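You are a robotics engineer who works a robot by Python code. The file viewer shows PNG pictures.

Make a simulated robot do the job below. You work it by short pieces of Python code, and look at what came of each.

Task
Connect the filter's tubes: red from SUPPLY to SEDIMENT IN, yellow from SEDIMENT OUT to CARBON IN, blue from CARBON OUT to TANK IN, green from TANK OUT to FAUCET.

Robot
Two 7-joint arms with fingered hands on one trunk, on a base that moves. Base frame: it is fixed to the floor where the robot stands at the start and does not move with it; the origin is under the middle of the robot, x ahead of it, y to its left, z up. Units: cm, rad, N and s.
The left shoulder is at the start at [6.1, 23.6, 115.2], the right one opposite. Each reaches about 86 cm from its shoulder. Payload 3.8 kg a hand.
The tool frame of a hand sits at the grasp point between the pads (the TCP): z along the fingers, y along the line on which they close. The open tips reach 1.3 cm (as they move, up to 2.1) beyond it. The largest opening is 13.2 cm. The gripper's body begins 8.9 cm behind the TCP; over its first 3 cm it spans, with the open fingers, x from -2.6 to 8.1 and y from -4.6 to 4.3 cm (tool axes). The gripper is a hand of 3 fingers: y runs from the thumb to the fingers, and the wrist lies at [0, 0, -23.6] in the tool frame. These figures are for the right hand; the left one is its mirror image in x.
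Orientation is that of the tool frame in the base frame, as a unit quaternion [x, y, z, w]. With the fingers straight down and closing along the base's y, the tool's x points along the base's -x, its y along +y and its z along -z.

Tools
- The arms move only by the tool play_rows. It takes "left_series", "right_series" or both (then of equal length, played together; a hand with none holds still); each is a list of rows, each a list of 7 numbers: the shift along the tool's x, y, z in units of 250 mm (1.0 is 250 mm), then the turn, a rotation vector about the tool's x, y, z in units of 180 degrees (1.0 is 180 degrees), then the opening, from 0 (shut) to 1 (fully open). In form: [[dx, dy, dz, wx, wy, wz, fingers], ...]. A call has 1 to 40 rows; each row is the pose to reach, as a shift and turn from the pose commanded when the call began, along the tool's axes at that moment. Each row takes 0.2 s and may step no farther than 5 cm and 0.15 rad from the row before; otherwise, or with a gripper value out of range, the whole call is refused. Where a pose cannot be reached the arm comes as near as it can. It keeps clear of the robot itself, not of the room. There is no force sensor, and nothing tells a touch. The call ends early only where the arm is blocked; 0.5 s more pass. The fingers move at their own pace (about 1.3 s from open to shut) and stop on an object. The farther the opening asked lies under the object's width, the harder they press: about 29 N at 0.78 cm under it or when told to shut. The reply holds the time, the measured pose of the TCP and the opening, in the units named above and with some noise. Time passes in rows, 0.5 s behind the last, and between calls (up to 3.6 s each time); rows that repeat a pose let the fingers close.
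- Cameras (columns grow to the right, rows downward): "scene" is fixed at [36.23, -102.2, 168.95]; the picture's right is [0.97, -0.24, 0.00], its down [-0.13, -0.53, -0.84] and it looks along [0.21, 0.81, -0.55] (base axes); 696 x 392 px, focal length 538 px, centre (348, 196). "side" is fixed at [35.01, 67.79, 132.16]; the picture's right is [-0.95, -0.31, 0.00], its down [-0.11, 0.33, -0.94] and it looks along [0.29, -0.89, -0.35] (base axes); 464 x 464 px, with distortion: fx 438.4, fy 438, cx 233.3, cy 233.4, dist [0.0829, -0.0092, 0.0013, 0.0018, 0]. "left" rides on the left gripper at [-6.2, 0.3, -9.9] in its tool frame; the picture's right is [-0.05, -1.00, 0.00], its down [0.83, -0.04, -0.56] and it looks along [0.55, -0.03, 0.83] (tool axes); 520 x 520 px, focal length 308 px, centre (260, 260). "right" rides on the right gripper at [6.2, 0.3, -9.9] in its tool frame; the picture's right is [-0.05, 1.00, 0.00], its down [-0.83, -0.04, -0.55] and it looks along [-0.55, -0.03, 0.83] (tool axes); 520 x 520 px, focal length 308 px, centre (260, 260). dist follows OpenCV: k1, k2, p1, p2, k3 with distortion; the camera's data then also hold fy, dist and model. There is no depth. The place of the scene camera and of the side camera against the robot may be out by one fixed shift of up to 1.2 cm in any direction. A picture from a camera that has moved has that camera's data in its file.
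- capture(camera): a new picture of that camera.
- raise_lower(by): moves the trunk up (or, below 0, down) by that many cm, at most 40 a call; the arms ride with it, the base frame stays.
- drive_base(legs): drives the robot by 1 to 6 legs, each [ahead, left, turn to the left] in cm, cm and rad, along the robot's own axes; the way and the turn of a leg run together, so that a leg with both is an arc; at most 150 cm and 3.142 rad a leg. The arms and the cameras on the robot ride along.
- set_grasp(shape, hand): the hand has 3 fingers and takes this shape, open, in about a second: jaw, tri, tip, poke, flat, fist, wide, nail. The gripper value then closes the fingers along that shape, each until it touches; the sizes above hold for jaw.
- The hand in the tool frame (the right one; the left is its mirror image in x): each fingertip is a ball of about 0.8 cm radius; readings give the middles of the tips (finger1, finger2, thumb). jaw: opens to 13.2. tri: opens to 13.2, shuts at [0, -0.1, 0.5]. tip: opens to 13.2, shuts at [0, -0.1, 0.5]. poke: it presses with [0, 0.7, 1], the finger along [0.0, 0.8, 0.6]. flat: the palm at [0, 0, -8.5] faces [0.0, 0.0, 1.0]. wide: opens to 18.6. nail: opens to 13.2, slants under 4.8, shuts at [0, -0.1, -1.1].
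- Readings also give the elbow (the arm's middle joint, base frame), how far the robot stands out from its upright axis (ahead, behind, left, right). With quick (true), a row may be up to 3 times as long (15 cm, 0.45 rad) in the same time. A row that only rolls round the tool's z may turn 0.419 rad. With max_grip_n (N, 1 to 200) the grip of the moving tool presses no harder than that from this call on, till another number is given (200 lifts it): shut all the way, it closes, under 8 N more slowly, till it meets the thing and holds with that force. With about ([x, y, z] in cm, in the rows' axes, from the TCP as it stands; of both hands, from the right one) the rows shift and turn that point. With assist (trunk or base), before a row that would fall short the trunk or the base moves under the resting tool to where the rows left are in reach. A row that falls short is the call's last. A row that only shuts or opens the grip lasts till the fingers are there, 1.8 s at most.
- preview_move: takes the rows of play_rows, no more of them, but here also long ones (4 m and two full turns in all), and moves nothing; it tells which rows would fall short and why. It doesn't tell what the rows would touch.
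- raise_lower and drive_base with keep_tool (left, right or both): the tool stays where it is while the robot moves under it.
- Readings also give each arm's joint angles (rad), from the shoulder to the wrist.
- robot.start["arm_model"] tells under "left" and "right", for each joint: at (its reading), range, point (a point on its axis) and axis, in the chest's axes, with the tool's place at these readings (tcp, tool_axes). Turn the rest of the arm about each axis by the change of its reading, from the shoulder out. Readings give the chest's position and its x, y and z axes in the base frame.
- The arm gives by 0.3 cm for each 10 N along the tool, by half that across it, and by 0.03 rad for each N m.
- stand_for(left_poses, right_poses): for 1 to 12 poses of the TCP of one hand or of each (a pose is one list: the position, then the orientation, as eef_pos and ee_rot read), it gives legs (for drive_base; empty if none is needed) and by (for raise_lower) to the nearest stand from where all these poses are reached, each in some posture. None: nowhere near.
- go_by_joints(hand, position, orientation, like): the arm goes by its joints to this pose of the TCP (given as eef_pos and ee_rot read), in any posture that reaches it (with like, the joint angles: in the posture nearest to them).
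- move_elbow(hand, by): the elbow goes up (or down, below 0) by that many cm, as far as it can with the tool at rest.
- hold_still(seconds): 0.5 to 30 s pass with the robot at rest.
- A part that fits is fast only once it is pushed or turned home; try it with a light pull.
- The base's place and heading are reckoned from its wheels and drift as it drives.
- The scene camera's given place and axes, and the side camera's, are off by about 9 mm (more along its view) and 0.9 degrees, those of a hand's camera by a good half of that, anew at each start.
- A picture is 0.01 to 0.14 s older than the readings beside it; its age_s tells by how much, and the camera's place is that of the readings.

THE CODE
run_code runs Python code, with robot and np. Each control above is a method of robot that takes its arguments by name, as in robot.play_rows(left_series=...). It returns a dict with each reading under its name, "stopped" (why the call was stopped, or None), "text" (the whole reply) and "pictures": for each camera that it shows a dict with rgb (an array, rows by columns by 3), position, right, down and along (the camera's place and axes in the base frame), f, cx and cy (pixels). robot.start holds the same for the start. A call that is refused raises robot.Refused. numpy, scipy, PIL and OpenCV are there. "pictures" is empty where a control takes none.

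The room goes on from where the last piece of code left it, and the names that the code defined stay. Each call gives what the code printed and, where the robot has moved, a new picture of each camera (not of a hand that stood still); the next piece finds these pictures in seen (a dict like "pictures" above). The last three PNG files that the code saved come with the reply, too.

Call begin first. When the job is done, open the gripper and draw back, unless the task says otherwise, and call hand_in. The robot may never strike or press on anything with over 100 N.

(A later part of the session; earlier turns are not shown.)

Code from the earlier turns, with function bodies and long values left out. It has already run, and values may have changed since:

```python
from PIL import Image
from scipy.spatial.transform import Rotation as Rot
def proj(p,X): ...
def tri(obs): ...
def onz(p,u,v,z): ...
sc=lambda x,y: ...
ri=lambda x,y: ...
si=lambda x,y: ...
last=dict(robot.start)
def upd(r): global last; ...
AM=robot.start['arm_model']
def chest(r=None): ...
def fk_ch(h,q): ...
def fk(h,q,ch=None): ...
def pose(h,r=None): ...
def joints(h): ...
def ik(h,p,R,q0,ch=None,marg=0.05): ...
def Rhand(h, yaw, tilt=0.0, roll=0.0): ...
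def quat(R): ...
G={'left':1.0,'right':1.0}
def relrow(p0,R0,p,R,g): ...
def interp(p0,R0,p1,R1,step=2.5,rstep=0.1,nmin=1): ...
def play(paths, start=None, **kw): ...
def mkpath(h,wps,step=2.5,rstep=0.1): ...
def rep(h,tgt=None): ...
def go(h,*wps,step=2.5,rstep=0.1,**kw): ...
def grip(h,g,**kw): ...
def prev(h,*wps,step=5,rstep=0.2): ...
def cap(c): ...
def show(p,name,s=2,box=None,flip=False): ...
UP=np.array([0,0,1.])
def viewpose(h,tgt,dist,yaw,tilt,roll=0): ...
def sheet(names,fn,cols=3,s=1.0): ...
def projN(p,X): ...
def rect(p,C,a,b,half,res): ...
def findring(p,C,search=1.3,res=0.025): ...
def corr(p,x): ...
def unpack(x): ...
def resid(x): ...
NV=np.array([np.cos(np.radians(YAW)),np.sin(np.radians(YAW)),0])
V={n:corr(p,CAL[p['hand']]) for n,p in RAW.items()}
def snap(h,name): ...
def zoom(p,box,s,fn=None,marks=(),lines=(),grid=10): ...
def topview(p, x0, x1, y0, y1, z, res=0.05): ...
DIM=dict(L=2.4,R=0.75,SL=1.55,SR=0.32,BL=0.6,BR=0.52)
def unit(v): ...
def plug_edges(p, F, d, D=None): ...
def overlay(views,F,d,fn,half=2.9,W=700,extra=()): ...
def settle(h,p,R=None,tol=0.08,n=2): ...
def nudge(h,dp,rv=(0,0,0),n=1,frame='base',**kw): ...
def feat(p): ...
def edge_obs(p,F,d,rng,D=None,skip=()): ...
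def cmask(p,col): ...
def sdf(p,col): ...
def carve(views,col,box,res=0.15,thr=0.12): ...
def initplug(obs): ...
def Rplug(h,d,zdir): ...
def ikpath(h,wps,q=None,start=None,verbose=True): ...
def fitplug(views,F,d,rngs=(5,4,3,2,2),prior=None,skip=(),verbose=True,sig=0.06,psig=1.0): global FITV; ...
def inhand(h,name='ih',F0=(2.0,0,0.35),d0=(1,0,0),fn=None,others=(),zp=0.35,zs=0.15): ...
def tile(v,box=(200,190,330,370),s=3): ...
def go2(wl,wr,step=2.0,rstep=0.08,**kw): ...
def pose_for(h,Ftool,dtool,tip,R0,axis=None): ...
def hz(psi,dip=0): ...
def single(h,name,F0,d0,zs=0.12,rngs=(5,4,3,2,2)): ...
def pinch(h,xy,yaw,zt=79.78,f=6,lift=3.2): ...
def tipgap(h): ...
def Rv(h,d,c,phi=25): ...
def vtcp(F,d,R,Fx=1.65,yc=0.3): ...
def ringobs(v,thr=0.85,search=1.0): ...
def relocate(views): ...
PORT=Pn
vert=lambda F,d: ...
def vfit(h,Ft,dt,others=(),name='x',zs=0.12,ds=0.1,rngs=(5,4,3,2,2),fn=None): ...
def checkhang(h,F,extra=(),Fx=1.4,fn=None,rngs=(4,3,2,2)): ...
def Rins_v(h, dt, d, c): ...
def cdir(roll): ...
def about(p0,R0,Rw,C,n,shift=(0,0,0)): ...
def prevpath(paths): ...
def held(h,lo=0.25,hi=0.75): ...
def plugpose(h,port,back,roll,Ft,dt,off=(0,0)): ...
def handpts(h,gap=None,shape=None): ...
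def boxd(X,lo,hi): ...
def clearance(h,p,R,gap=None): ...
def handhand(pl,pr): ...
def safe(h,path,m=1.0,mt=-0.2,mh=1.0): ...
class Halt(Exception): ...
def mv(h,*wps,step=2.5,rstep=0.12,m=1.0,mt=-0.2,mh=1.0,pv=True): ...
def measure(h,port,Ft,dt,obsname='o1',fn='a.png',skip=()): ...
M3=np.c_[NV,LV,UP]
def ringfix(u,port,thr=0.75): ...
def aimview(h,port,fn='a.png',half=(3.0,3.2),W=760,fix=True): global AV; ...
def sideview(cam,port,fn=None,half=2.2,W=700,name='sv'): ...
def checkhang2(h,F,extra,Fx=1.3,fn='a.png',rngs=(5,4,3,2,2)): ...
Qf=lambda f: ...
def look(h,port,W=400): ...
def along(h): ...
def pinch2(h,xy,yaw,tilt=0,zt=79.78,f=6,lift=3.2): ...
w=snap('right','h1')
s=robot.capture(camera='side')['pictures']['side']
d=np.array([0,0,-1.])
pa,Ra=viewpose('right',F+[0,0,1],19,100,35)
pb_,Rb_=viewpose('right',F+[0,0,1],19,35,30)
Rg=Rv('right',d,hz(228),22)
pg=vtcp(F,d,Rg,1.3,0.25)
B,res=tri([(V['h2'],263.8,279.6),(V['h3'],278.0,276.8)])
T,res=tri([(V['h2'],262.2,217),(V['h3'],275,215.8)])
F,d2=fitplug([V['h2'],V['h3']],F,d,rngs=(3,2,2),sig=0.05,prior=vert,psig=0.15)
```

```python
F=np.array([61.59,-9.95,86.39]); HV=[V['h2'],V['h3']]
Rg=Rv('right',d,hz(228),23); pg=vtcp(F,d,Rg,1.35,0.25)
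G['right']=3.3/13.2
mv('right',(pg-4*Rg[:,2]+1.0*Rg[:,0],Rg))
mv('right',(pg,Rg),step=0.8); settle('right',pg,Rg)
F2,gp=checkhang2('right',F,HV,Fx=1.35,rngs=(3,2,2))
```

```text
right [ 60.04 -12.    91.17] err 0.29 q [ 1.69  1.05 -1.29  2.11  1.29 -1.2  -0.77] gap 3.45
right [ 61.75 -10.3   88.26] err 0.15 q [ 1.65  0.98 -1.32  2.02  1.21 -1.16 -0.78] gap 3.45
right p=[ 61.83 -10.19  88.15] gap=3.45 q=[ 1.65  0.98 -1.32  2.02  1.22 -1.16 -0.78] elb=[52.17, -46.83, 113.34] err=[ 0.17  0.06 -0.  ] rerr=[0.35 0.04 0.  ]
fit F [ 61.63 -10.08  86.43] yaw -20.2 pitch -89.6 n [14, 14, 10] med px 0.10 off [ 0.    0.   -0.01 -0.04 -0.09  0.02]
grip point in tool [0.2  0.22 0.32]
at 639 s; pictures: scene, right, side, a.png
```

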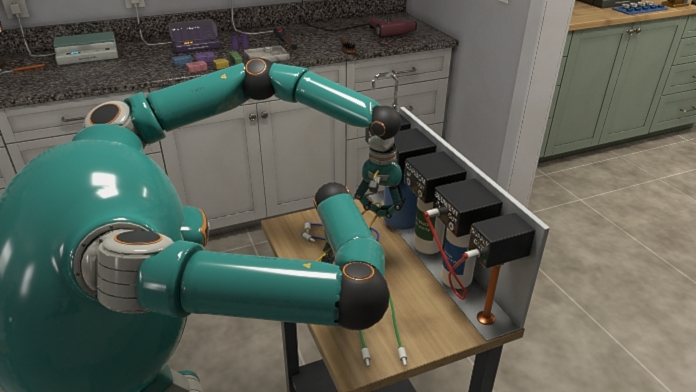

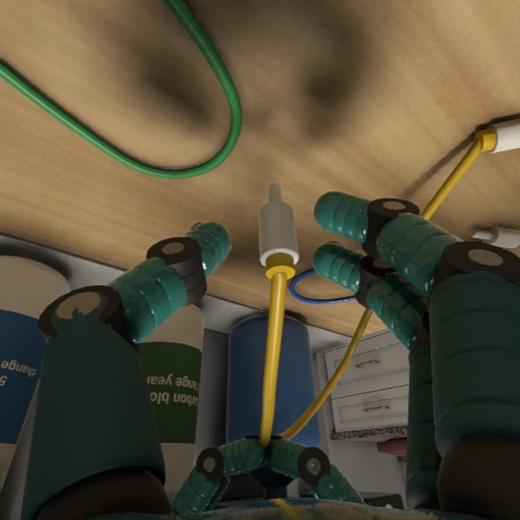

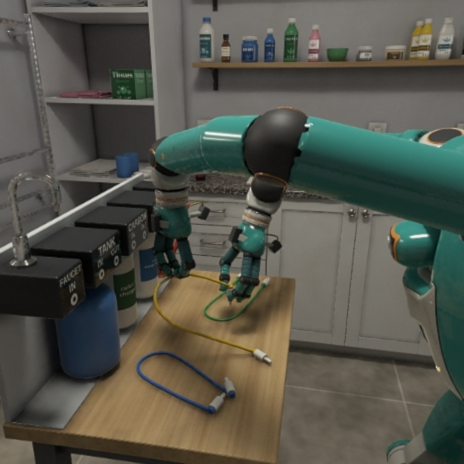

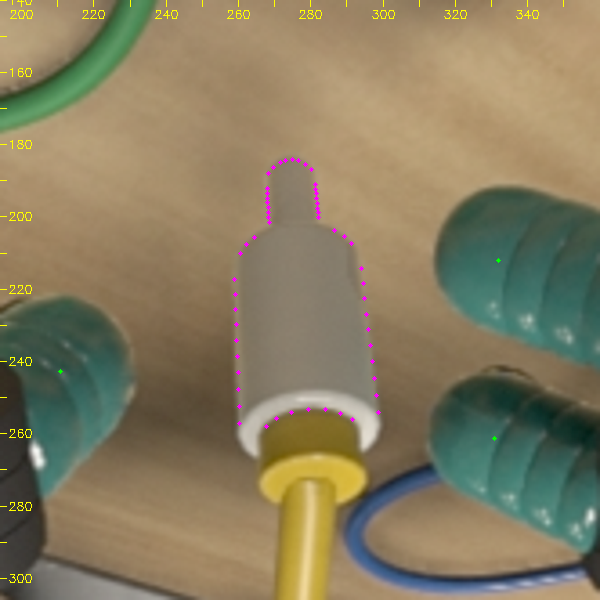

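```python
nudge('right',[0.12,-0.03,-0.13],frame='tool')
grip('right',0,max_grip_n=6)
grip('right',0,max_grip_n=10)
p,R=pose('right')
F,dd,Ft,dt=vfit('right',[0.35,0.4,1.7],unit([0.28,-0.03,0.96]),fn='a.png',rngs=(4,3,2,2))
```

```text
right moved [-0.27 -0.16  0.01] now [ 61.56 -10.35  88.16] gap 3.45
right gap 0.87 [[1.21, 1.0, 0.54], [-1.21, 1.34, 0.5], [0.03, -1.18, 0.27]]
right gap 0.72 [[1.16, 0.87, 0.44], [-1.12, 1.21, 0.5], [-0.01, -1.08, 0.26]]
right F [0.35 0.51 1.7 ] gp [-0.08  0.48  0.26] phi 16.6 side 1.1 tip px [284.8  193.75] gap 0.72 [[1.16, 0.87, 0.44], [-1.12, 1.21, 0.5], [-0.01, -1.08, 0.26]]
at 642 s; pictures: scene, right, side, a.png
```

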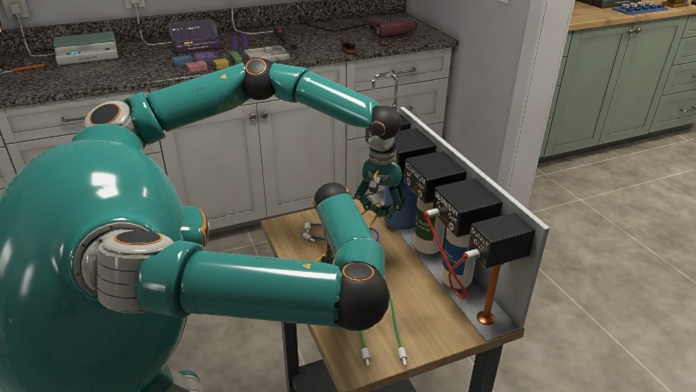

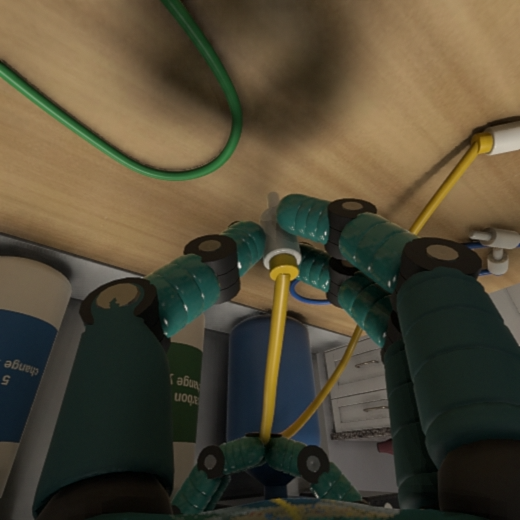

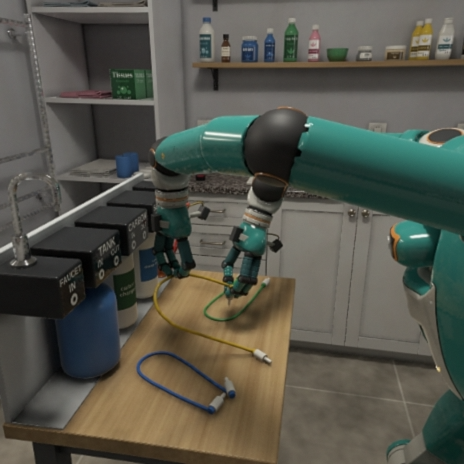

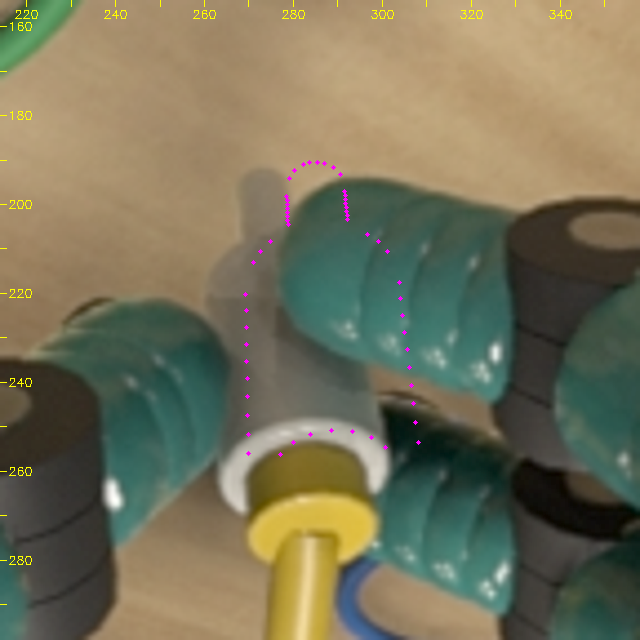

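```python
pl,Rl=pose('left'); pr,Rr=pose('right')
go2((pl+[0.4,0.35,-7.5],Rl),(pr+[0,0,-2.2],Rr),step=0.8)
print(last['right_finger_gap'],last['right_fingertips'])
assert held('right',hi=0.9)
grip('left',2.2/13.2)
pl,Rl=pose('left')
mv('left',(pl+[0,0,4],Rl),([67,4,100],Rhand('left',20,10)),mt=-2)
v=snap('right','x'); zoom(v,(220,160,350,290),5,'a.png'); print(last['right_finger_gap'],last['right_fingertips'])
```

```text
left p=[70.65 -1.58 86.38] gap=0.0 q=[ 2.02  0.46 -1.83  0.99  2.01 -1.24  0.1 ] elb=[47.33, 14.94, 118.46] err=[-0.06 -0.02  0.  ] rerr=[-0.15  0.05  0.  ]
right p=[ 61.54 -10.23  86.12] gap=0.66 q=[ 1.62  0.97 -1.36  2.01  1.17 -1.12 -0.77] elb=[51.82, -46.8, 112.8] err=[-0.05  0.11  0.15] rerr=[0. 0. 0.]
0.66 [[1.16, 0.87, 0.44], [-1.12, 1.21, 0.5], [0.01, -1.02, 0.34]]
left gap 2.2 [[-1.31, 1.88, -1.16], [1.29, 1.91, -1.14], [0.05, -2.01, -1.17]]
left [67.11  4.05 99.95] err 0.13 q [ 2.27  0.81 -1.8   1.49  1.89 -1.27 -0.3 ] gap 2.21
0.64 [[1.23, 0.77, 0.39], [-1.12, 1.21, 0.5], [0.01, -1.02, 0.34]]
at 648 s; pictures: scene, right, left, side, a.png
```

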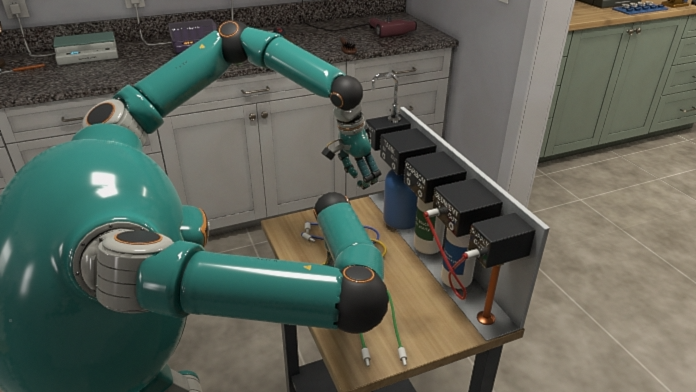

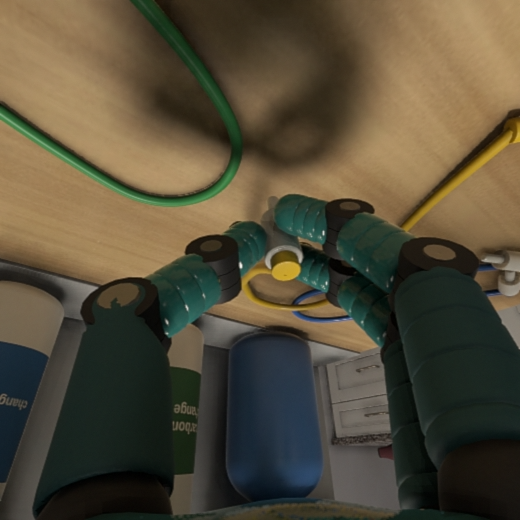

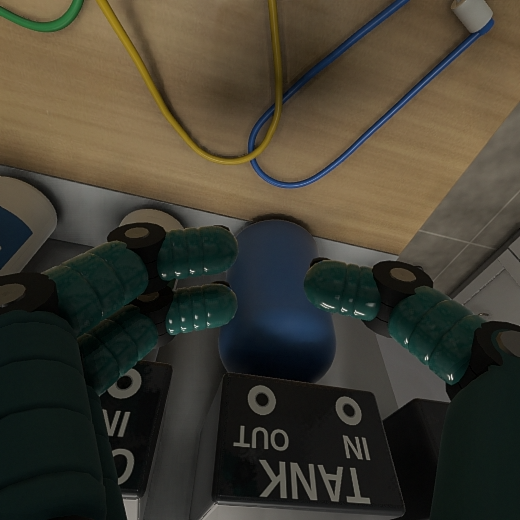

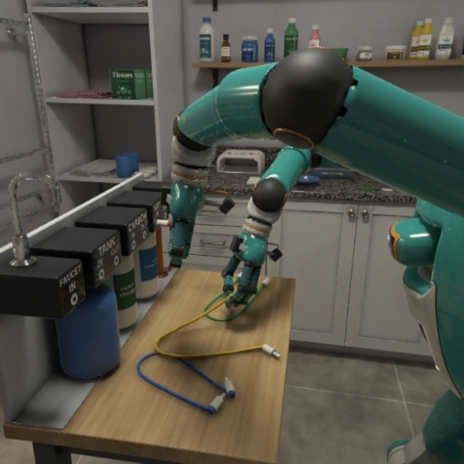

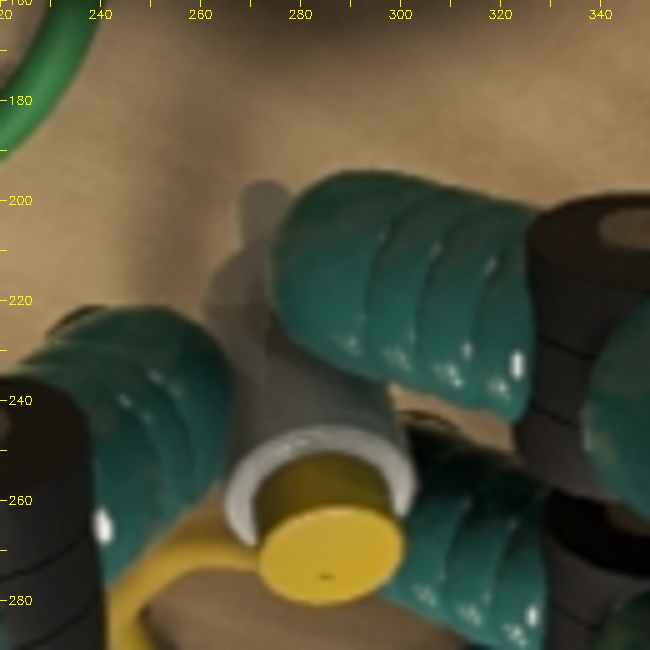

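```python
Ft=np.array([0.28,0.40,1.65]); dt=unit([np.sin(np.radians(12)),-0.06,np.cos(np.radians(12))])
def Rdt(h,dh,de,th,te,dt_=None): return Rins_v(h,dt if dt_ is None else dt_,hz(dh,de),-hz(th,te))
pb,Rb=plugpose('right','SED OUT',3.0,20,Ft,dt)
W=[([65,-13,86.5],Rdt('right',335,60,60,22)),([69,-17,89],Rdt('right',348,25,82,28)),([71,-19,95],Rdt('right',358,3,90,50)),([72,-20,101],Rb),(pb,Rb)]
ikpath('right',W)
print([np.round(clearance('right',np.array(w[0],float),w[1],0.5),1) for w in W])
po,Ro=viewpose('left',PORT['SED OUT']-2.5*NV,29,-55,35); print(po,clearance('left',po,Ro,7.3),handhand((po,Ro),(pb,Rb)),(po+Ro@np.array([-6.2,0.3,-9.9])-PORT['SED OUT'])@M3)
```

```text
ik [ 65.  -13.   86.5] q [ 1.8   0.85 -1.56  1.96  1.03 -1.35 -1.12] e 0.00 worst 0.00 elbow [ 53.38 -41.76 116.06] wrist [ 54.18 -13.11 107.51]
  ik [ 69. -17.  89.] q [ 1.9   0.85 -1.89  2.13  0.45 -1.49 -1.34] e 0.00 worst 0.00 elbow [ 53.32 -41.44 118.06] wrist [ 49.24 -16.58 101.95]
  ik [ 71. -19.  95.] q [ 2.05  0.86 -2.16  2.21  0.14 -1.61 -1.62] e 0.00 worst 0.00 elbow [ 52.82 -40.83 122.07] wrist [ 48.15 -20.24 100.89]
  ik [ 72. -20. 101.] q [ 2.3   0.96 -2.33  2.29  0.1  -1.43 -1.94] e 0.00 worst 0.00 elbow [ 50.   -42.82 128.92] wrist [ 49.19 -23.5  106.1 ]
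  ik [ 74.17 -19.33 100.82] q [ 2.29  0.94 -2.32  2.2   0.11 -1.37 -1.94] e 0.00 worst 0.00 elbow [ 50.29 -42.24 128.65] wrist [ 51.37 -22.83 105.92]
[array([12.7,  4.5]), array([10.1,  6.1]), array([ 8.2, 11.3]), array([ 6.9, 18.3]), array([ 4.6, 18.1])]
[ 68.16  -6.27 106.55] (4.88774283172211, 24.49994368889935) 7.641529530947173 [-15.56  23.66  10.51]
at 648 s; pictures: none, as the robot has not moved
```

```python
mv('right',W[0],W[1],step=1.2,rstep=0.08)
v=snap('right','x'); show(v,'b.png',1); print(last['right_finger_gap'],last['right_fingertips'])
mv('right',W[2],W[3],step=1.2,rstep=0.08)
v=snap('right','x'); zoom(v,(220,160,350,290),5,'a.png'); print(last['right_finger_gap'],last['right_fingertips'])
```

```text
right [ 68.96 -17.05  89.02] err 0.07 q [ 1.88  0.86 -1.87  2.14  0.44 -1.5  -1.36] gap 0.64
0.64 [[1.23, 0.77, 0.39], [-1.12, 1.21, 0.5], [0.01, -1.02, 0.34]]
right [ 72.1  -20.07 100.94] err 0.14 q [ 2.17  1.04 -2.18  2.29  0.07 -1.45 -2.08] gap 0.66
0.66 [[1.23, 0.77, 0.39], [-1.12, 1.21, 0.5], [0.01, -1.02, 0.34]]
at 657 s; pictures: scene, right, side, b.png, a.png
```

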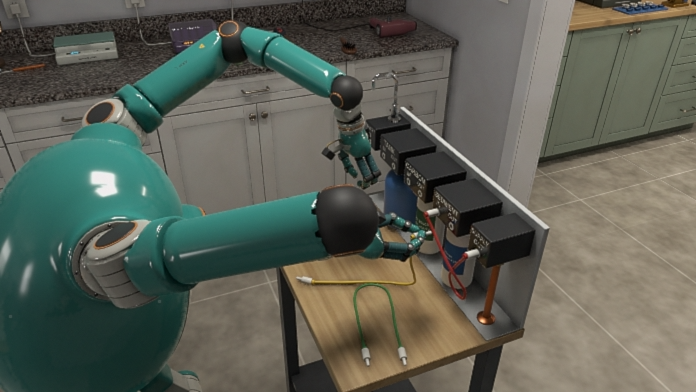

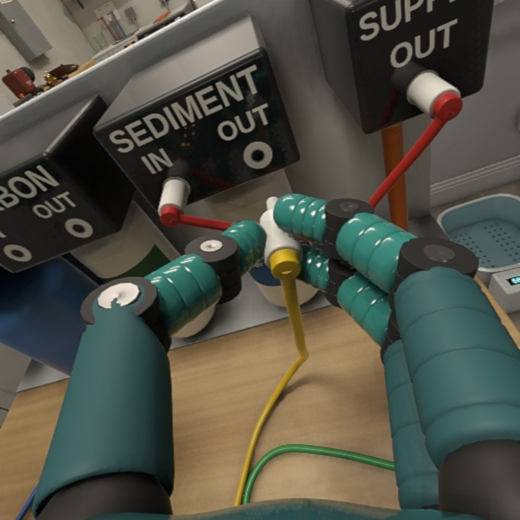

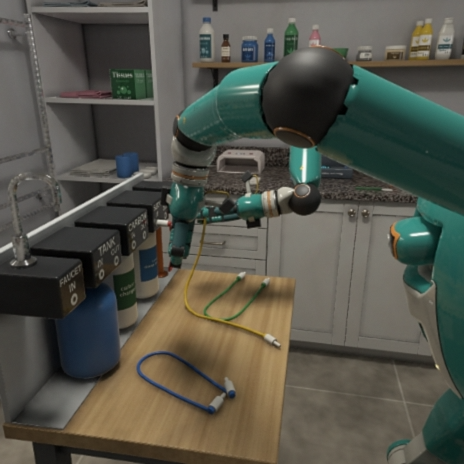

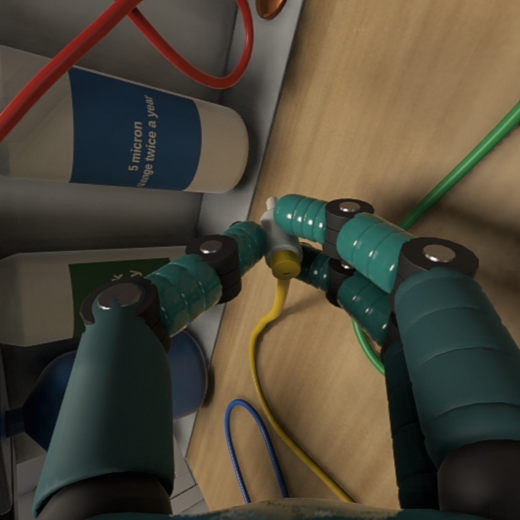

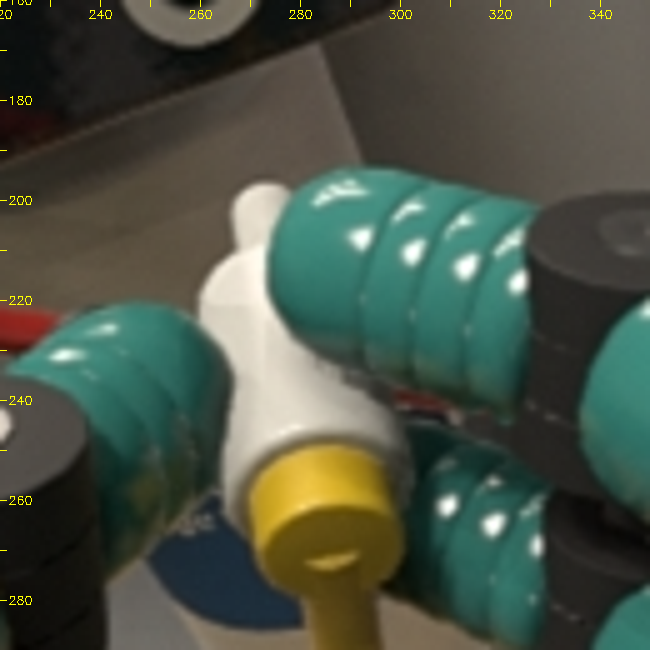

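```python
CURP='SED OUT'
G['left']=7.3/13.2
mv('left',(po,Ro))
Ft=np.array([0.22,0.40,1.6]); dt=unit([np.sin(np.radians(8)),-0.07,np.cos(np.radians(8))])
pb,Rb=plugpose('right',CURP,3.0,20,Ft,dt)
mv('right',(pb,Rb),step=1.2)
F,d,Ft2,dt2=measure('right',CURP,Ft,dt); print(Ft2,dt2)
```

```text
left [ 68.1   -6.42 106.66] err 0.20 q [ 2.12  0.95 -1.48  1.63  1.89 -0.92 -1.56] gap 7.31
right [ 74.12 -19.16 100.81] err 0.17 q [ 2.13  0.98 -2.17  2.2   0.04 -1.49 -2.05] gap 0.66
ring 0.96 [-0.08  0.09]; ring 0.96 [-0.17 -0.08]; 
fit F [ 75.99 -19.49 100.75] yaw 8.3 pitch 2.2 n [32, 34] med px 0.21 off [ 0. -0.  0. -0.]
tip rel port (n,l,up) [-2.87  0.04  0.22] axis left 0.3 up 2.2 gap 0.66 [[1.23, 0.77, 0.39], [-1.12, 1.21, 0.5], [0.01, -1.02, 0.34]]
[0.4  0.46 1.8 ] [ 0.17 -0.08  0.98]
at 662 s; pictures: scene, right, left, side, a.png
```

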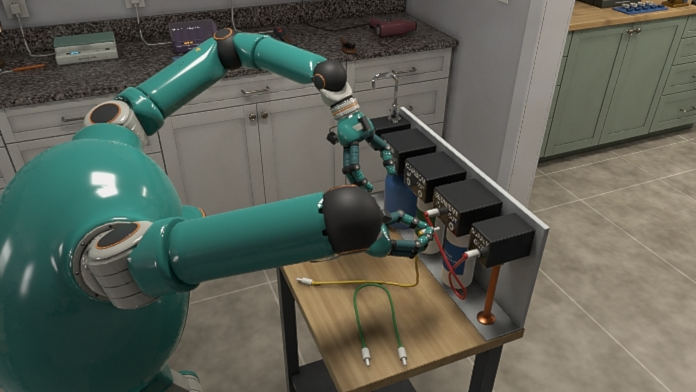

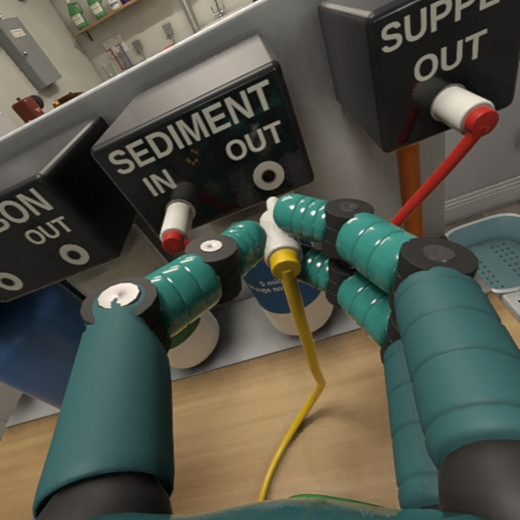

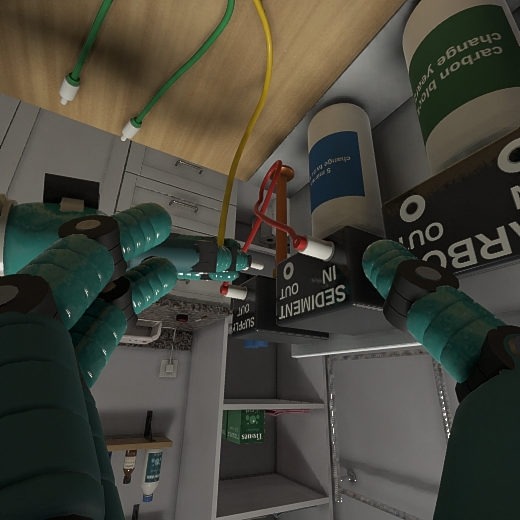

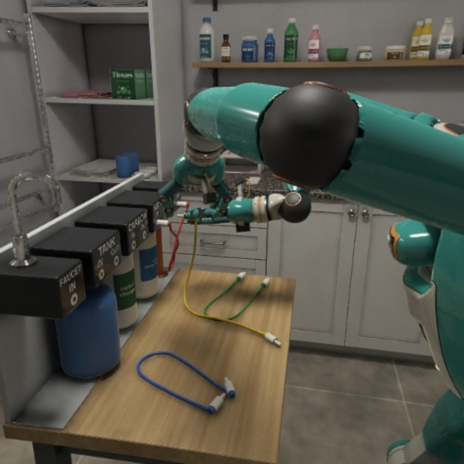

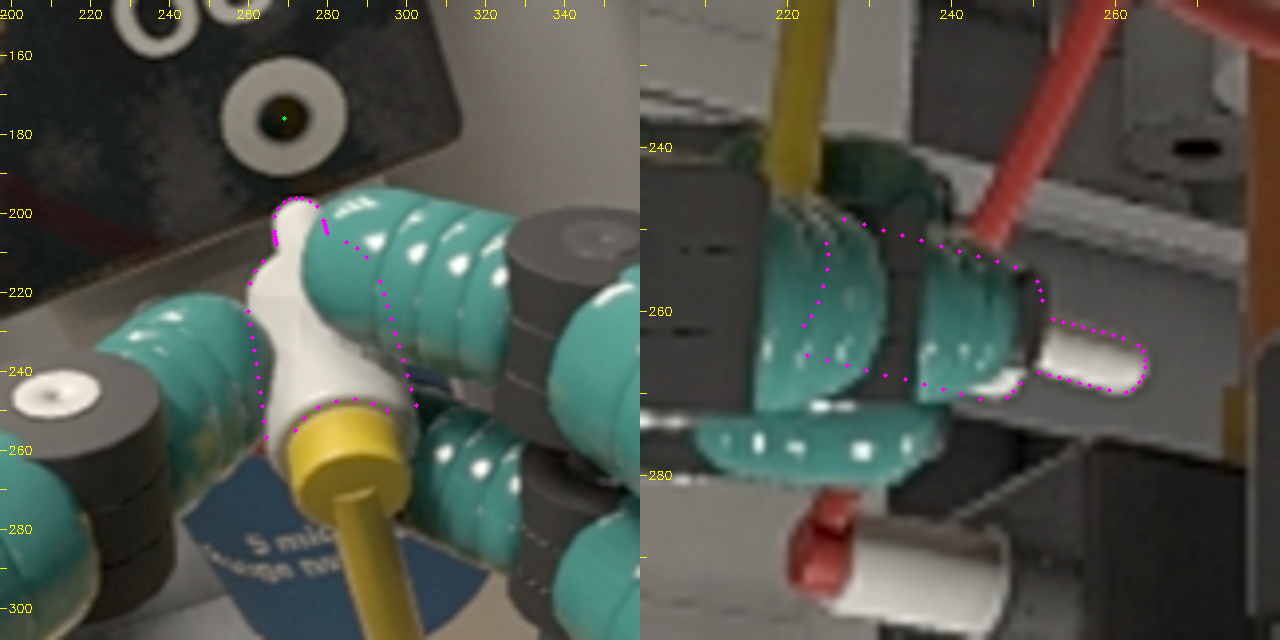

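```python
def approach(h,port,F,d,back=0.85,rot=True,n=3):
    p,R=pose(h); T=F+DIM['SL']*d
    rv=np.cross(d,NV) if rot else np.zeros(3)
    Q=Rot.from_rotvec(rv).as_matrix()
    p2=PORT[port]-back*NV+Q@(p-T)
    nudge(h,p2-p,rv=rv,n=n)
approach('right',CURP,F,d)
aimview('right',CURP)
```

```text
right moved [ 1.94  0.27 -0.22] now [ 76.06 -18.89 100.59] gap 0.66
no ring 0.57; ring 0.96 [-0.17 -0.08]; gap 0.66 [[1.23, 0.77, 0.39], [-1.12, 1.21, 0.5], [0.01, -1.02, 0.34]]
at 663 s; pictures: scene, right, side, a.png
```

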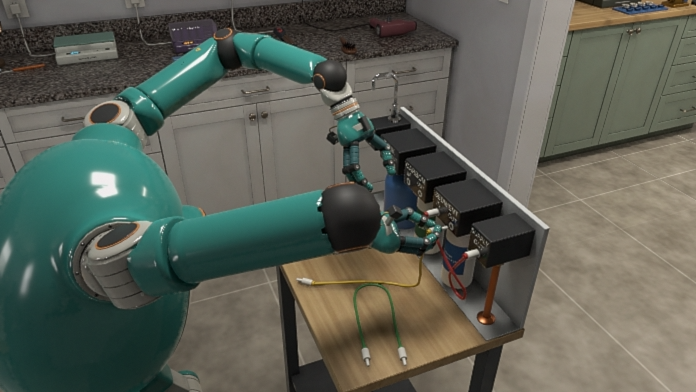

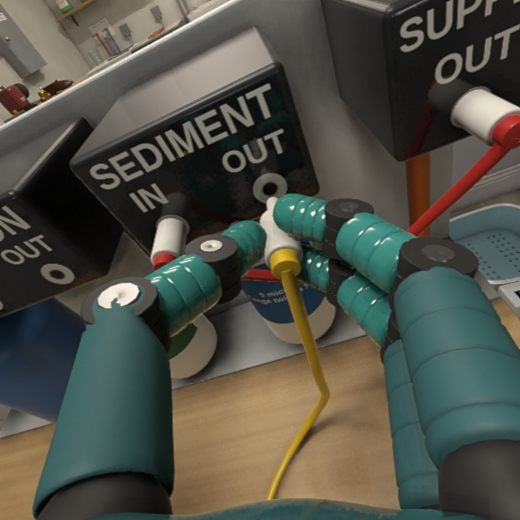

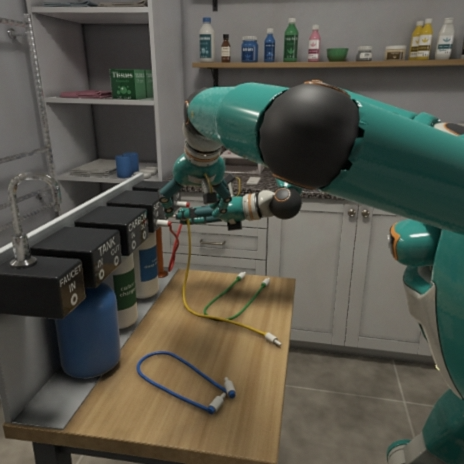

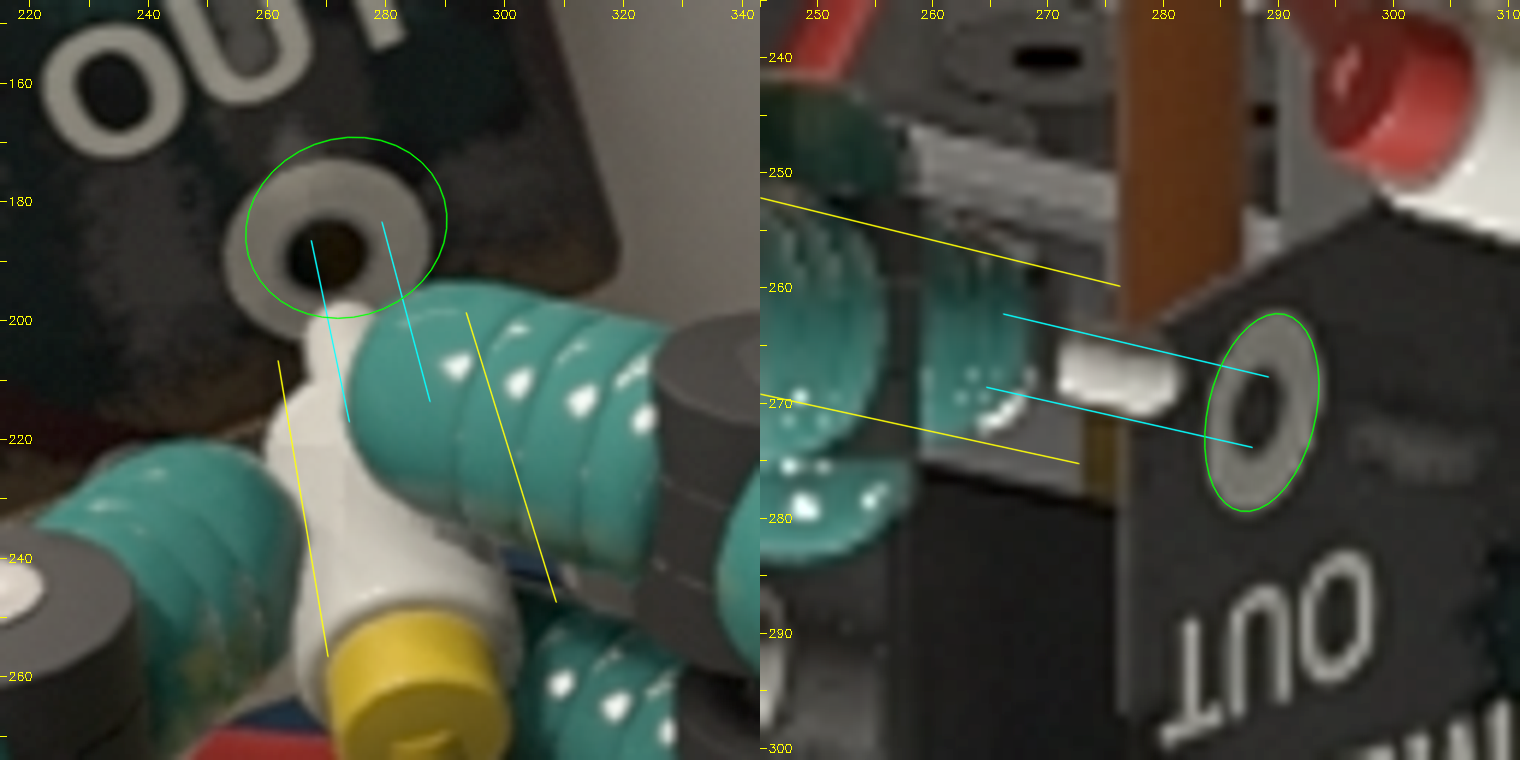

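```python
ims=[]
nudge('right',1.3*NV,n=3); print(along('right')); ims.append(look('right',CURP))
nudge('right',0.8*NV,n=2); print(along('right')); ims.append(look('right',CURP))
nudge('right',0.4*NV,n=1); print(along('right')); ims.append(look('right',CURP))
Image.fromarray(np.hstack(ims)).save('a.png'); print(last['right_fingertips'])
```

```text
right moved [1.37 0.15 0.18] now [ 77.43 -18.74 100.77] gap 0.66
-2.939264077972215
right moved [ 0.46 -0.04 -0.04] now [ 77.89 -18.78 100.73] gap 0.72
-2.48921548926323
right moved [0.33 0.09 0.05] now [ 78.22 -18.69 100.78] gap 0.72
-2.149940089709934
[[1.23, 0.77, 0.39], [-1.12, 1.21, 0.5], [0.01, -1.02, 0.34]]
at 665 s; pictures: scene, right, side, a.png
```

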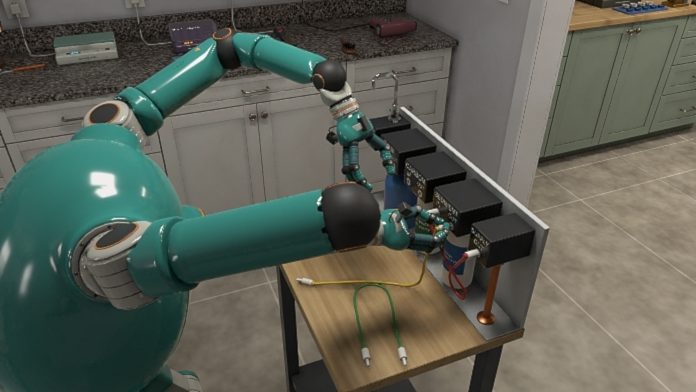

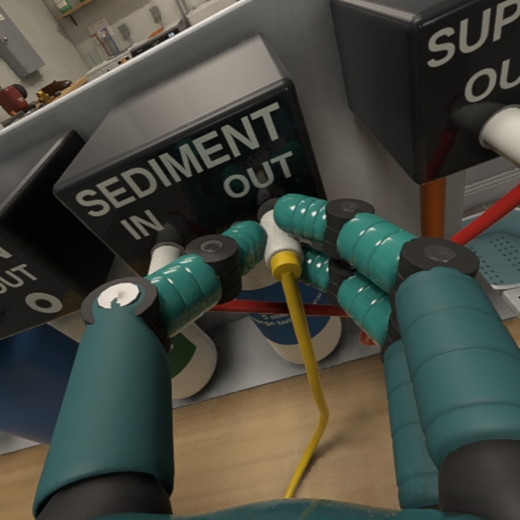

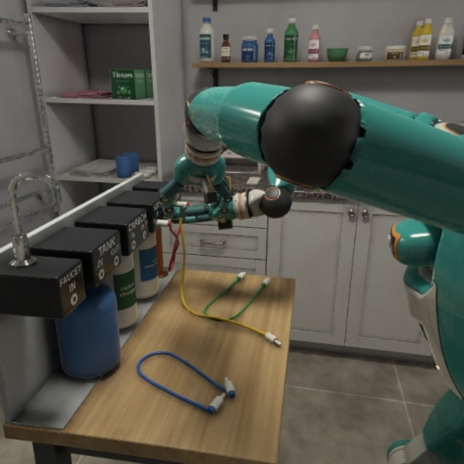

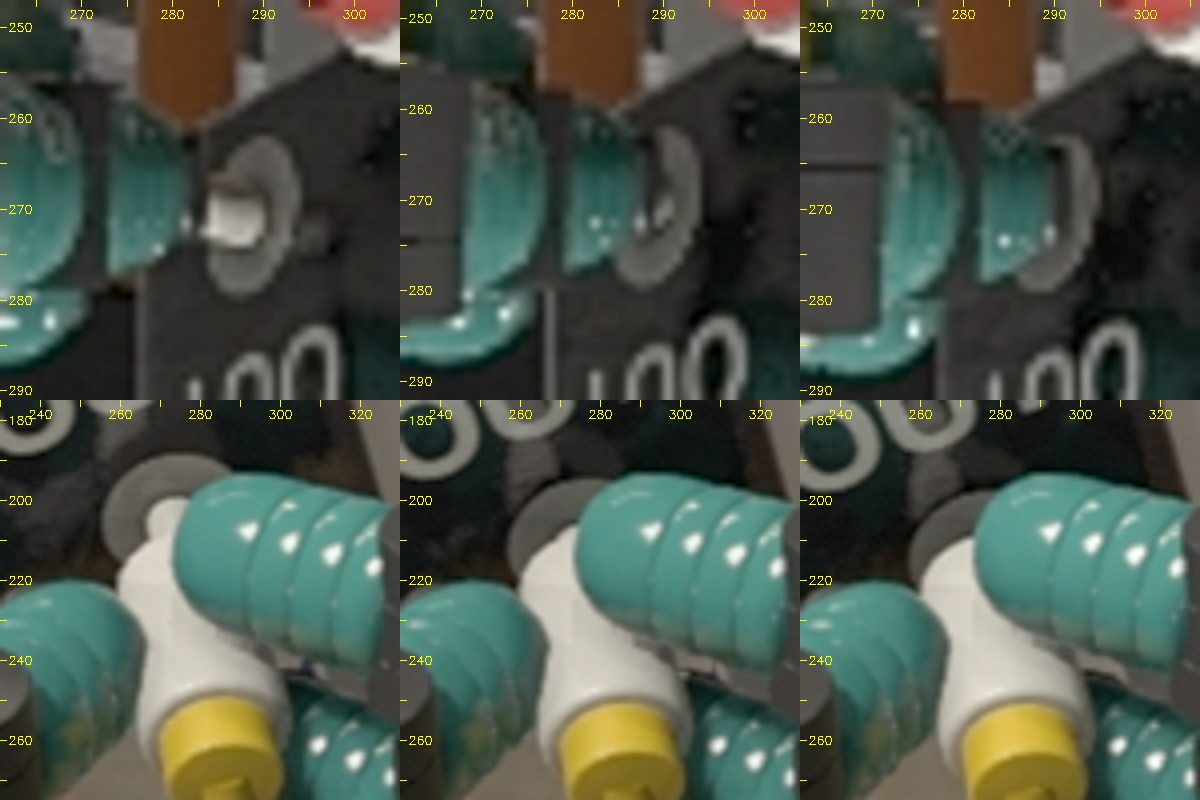

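```python
ims=[]
grip('right',0,max_grip_n=16); print(along('right'))
for s_ in (0.35,0.3,0.2):
    nudge('right',s_*NV,n=1); print(along('right')); ims.append(look('right',CURP))
Image.fromarray(np.hstack(ims)).save('a.png'); print(last['right_fingertips'])
```

```text
right gap 0.81 [[1.23, 0.77, 0.39], [-1.12, 1.21, 0.5], [0.05, -0.9, 0.31]]
-2.23055433169676
right moved [ 0.28  0.   -0.08] now [ 78.42 -18.7  100.77] gap 0.74
-1.9532446446919327
right moved [0.   0.11 0.  ] now [ 78.42 -18.59 100.77] gap 0.79
-1.9380327134234265
right moved [ 0.46 -0.01  0.17] now [ 78.88 -18.6  100.94] gap 0.79
-1.4838354161866671
[[1.23, 0.77, 0.39], [-1.12, 1.21, 0.5], [-0.04, -0.89, 0.24]]
at 669 s; pictures: scene, right, side, a.png
```

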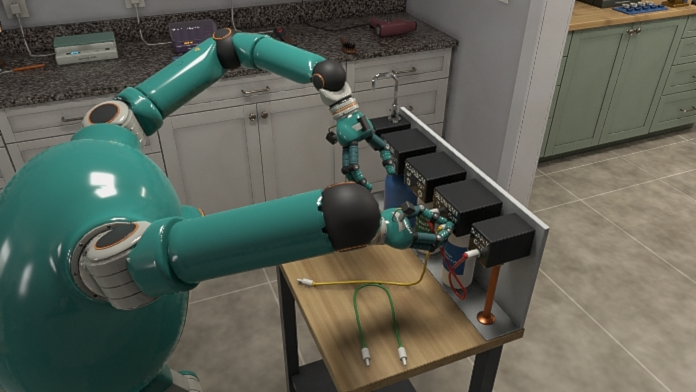

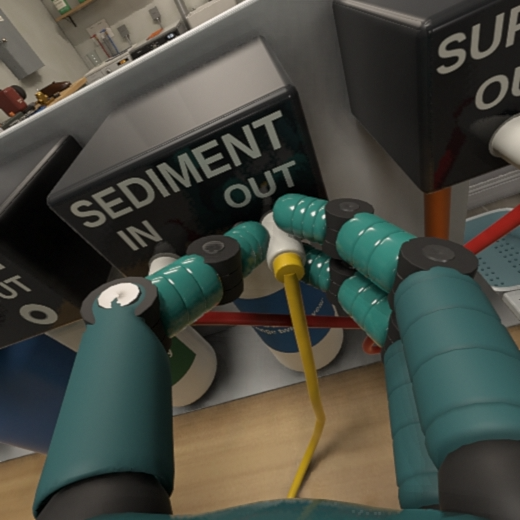

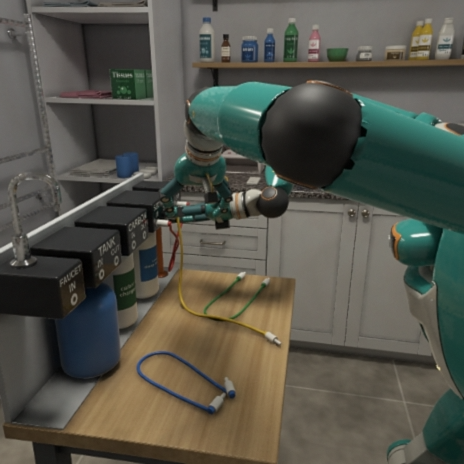

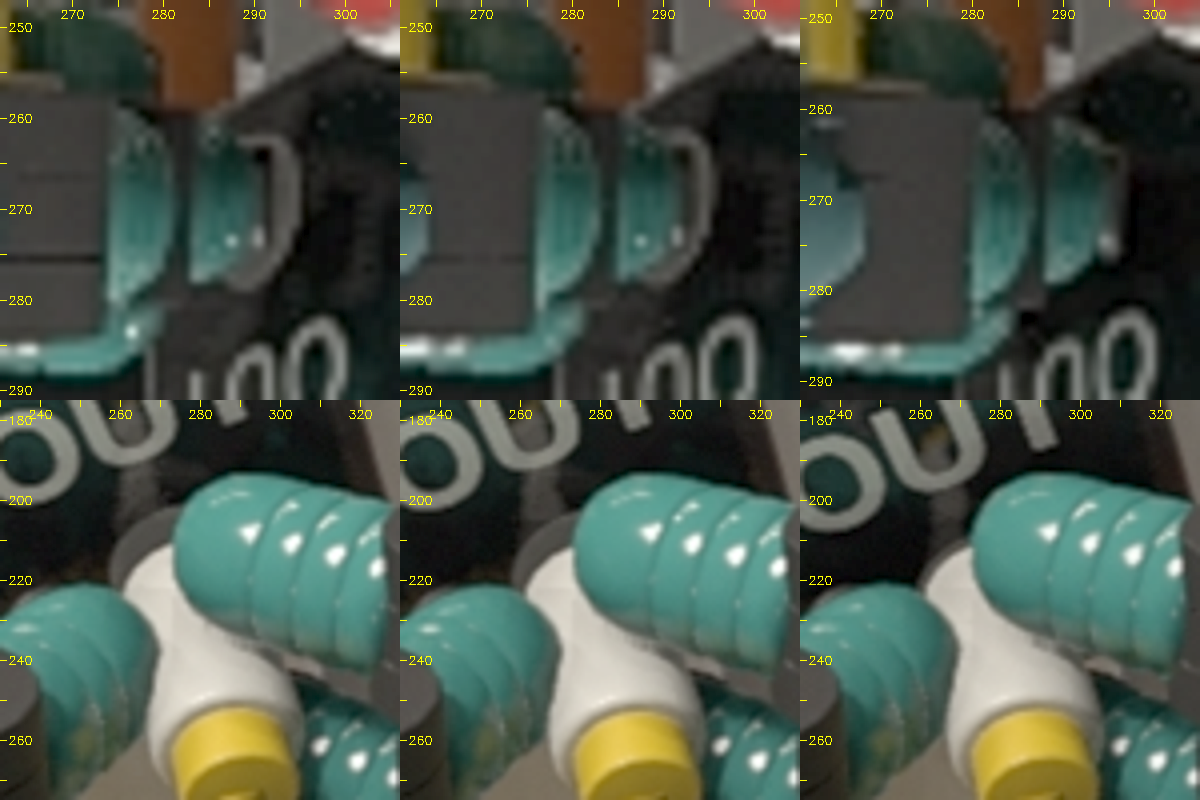

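```python
ims=[]
nudge('right',0.15*NV,n=1); print(along('right'))
nudge('right',-0.72*NV,n=1); print(along('right')); ims.append(look('right',CURP))
nudge('right',-0.32*NV,n=1); print(along('right')); ims.append(look('right',CURP))
nudge('right',0.25*NV,n=1); print(along('right'))
grip('right',2.2/13.2,max_grip_n=6); ims.append(look('right',CURP))
Image.fromarray(np.hstack(ims)).save('a.png'); print(last['right_fingertips'])
```

```text
right moved [ 0.04 -0.02  0.  ] now [ 78.92 -18.62 100.94] gap 0.86
-1.4469855522997257
right moved [-0.06 -0.02  0.02] now [ 78.86 -18.64 100.96] gap 0.86
-1.5091748623430878
right moved [-0.11 -0.03 -0.18] now [ 78.75 -18.67 100.78] gap 0.83
-1.6222666621941866
right moved [ 0.02 -0.01 -0.01] now [ 78.77 -18.68 100.77] gap 0.83
-1.6038417302507226
right gap 2.24 [[1.17, 2.03, 0.55], [-1.27, 1.87, 0.53], [0.01, -2.0, 0.42]]
[[1.17, 2.03, 0.55], [-1.27, 1.87, 0.53], [0.01, -2.0, 0.42]]
at 677 s; pictures: scene, right, side, a.png
```

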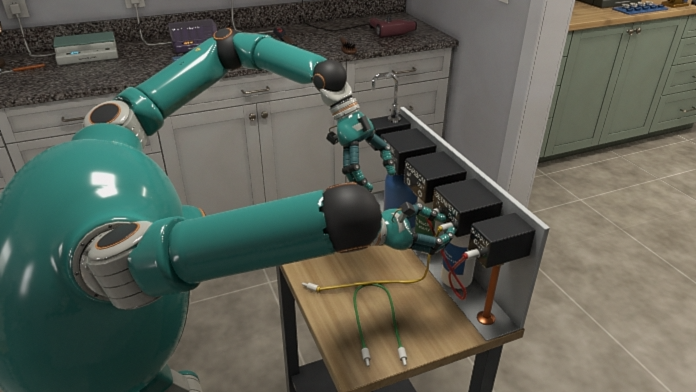

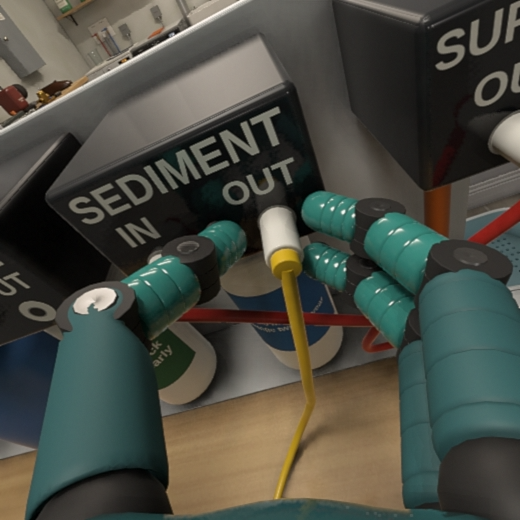

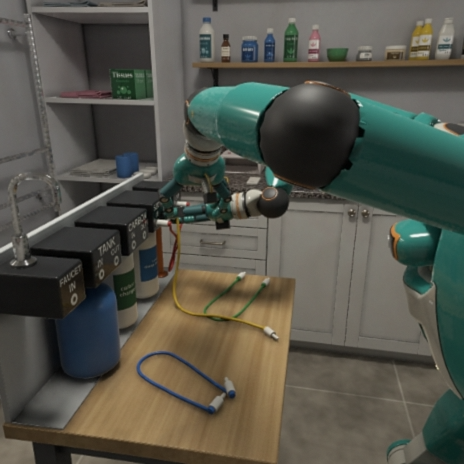

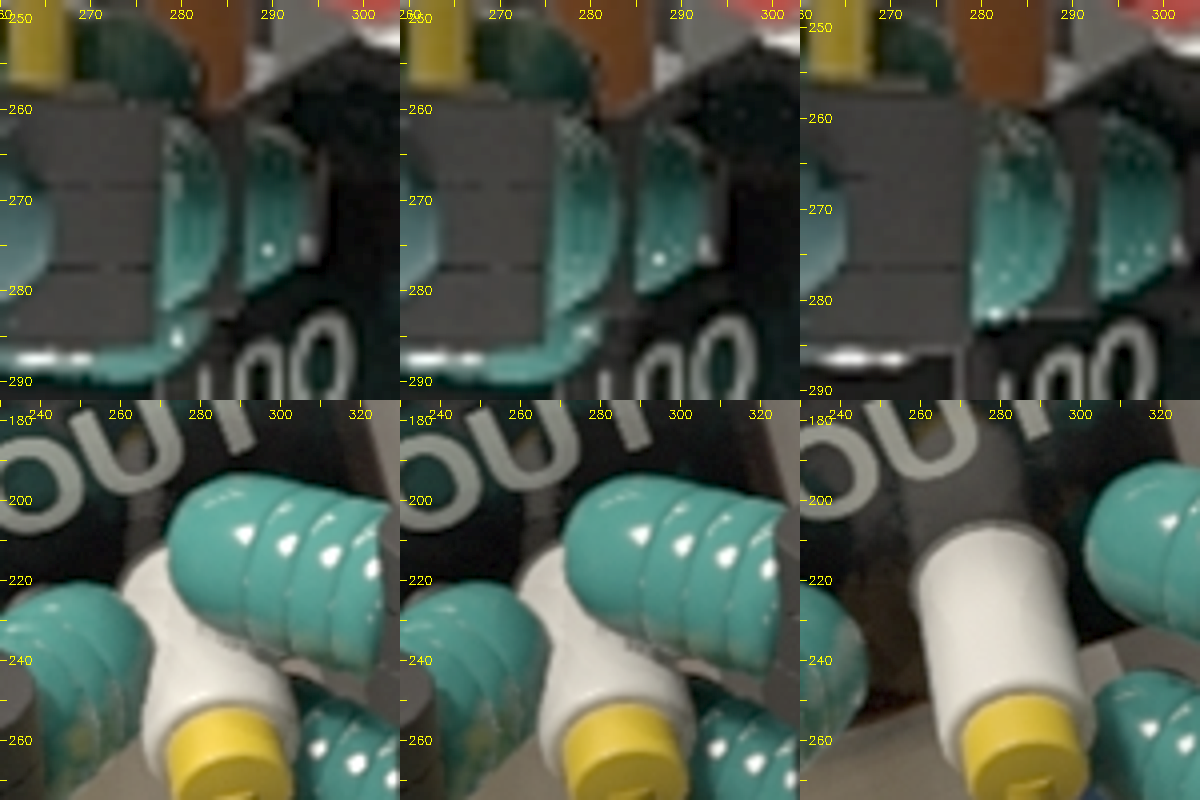

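```python
p,R=pose('right')
go('right',(p-2*NV+0.6*UP,R),(p-8*NV+3*UP,R),step=1.2)
v=snap('right','r1'); show(v,'a.png',2)
for port in ('CARB IN','CARB OUT','TANK OUT','TANK IN'):
    pb,Rb=plugpose('right',port,3.0,20,Ft,dt); pe,_=plugpose('right',port,-1.7,20,Ft,dt)
    print(port); ikpath('right',[(pb,Rb),(pe,Rb)])
print(np.array(AM['right']['range']).T)
```

```text
right p=[ 70.87 -19.67 103.8 ] gap=2.33 q=[ 2.24  1.04 -2.15  2.35  0.15 -1.52 -2.09] elb=[50.34, -44.93, 127.31] err=[0.19 0.06 0.07] rerr=[ 0.02 -0.07 -0.01]
CARB IN
  ik [ 71.59  -0.53 100.74] q [ 2.15  0.45 -1.93  1.85  0.37 -1.62 -2.12] e 0.00 worst 0.00 elbow [ 52.83 -26.94 122.2 ] wrist [ 48.41  -3.31 104.39]
  ik [ 76.25   0.12 100.74] q [ 2.13  0.45 -1.95  1.69  0.35 -1.48 -2.17] e 0.00 worst 0.00 elbow [ 53.   -27.12 121.6 ] wrist [ 53.06  -2.66 104.39]
CARB OUT
  ik [ 72.36  -6.06 100.76] q [ 2.15  0.6  -1.99  1.99  0.3  -1.62 -2.09] e 0.00 worst 0.00 elbow [ 53.35 -31.71 123.22] wrist [ 49.17  -8.84 104.41]
  ik [ 77.01  -5.41 100.76] q [ 2.14  0.6  -2.    1.83  0.28 -1.47 -2.13] e 0.00 worst 0.00 elbow [ 53.48 -31.81 122.75] wrist [ 53.83  -8.19 104.41]
TANK OUT
  ik [ 70.53   7.17 100.73] q [ 2.15  0.24 -1.87  1.6   0.44 -1.6  -2.19] e 0.00 worst 0.00 elbow [ 50.94 -20.59 120.43] wrist [ 47.35   4.39 104.38]
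  ik [ 75.18   7.82 100.73] q [ 2.13  0.24 -1.88  1.44  0.42 -1.45 -2.24] e 0.00 worst 0.00 elbow [ 51.14 -20.7  119.59] wrist [ 52.     5.04 104.38]
TANK IN
  ik [ 69.78  12.71 100.72] q [ 2.15  0.08 -1.83  1.37  0.48 -1.55 -2.26] e 0.00 worst 0.00 elbow [ 48.67 -16.19 118.79] wrist [ 46.6    9.93 104.37]
  ik [ 74.43  13.36 100.72] q [ 2.12  0.07 -1.85  1.19  0.47 -1.4  -2.32] e 0.00 worst 0.00 elbow [ 48.74 -16.1  117.65] wrist [ 51.25  10.58 104.37]
[[-1.15 -0.4  -2.57  0.03 -2.86 -2.01 -3.  ]
 [ 2.97  2.57  2.57  2.51  2.86  2.01  3.  ]]
at 679 s; pictures: scene, right, side, a.png
```

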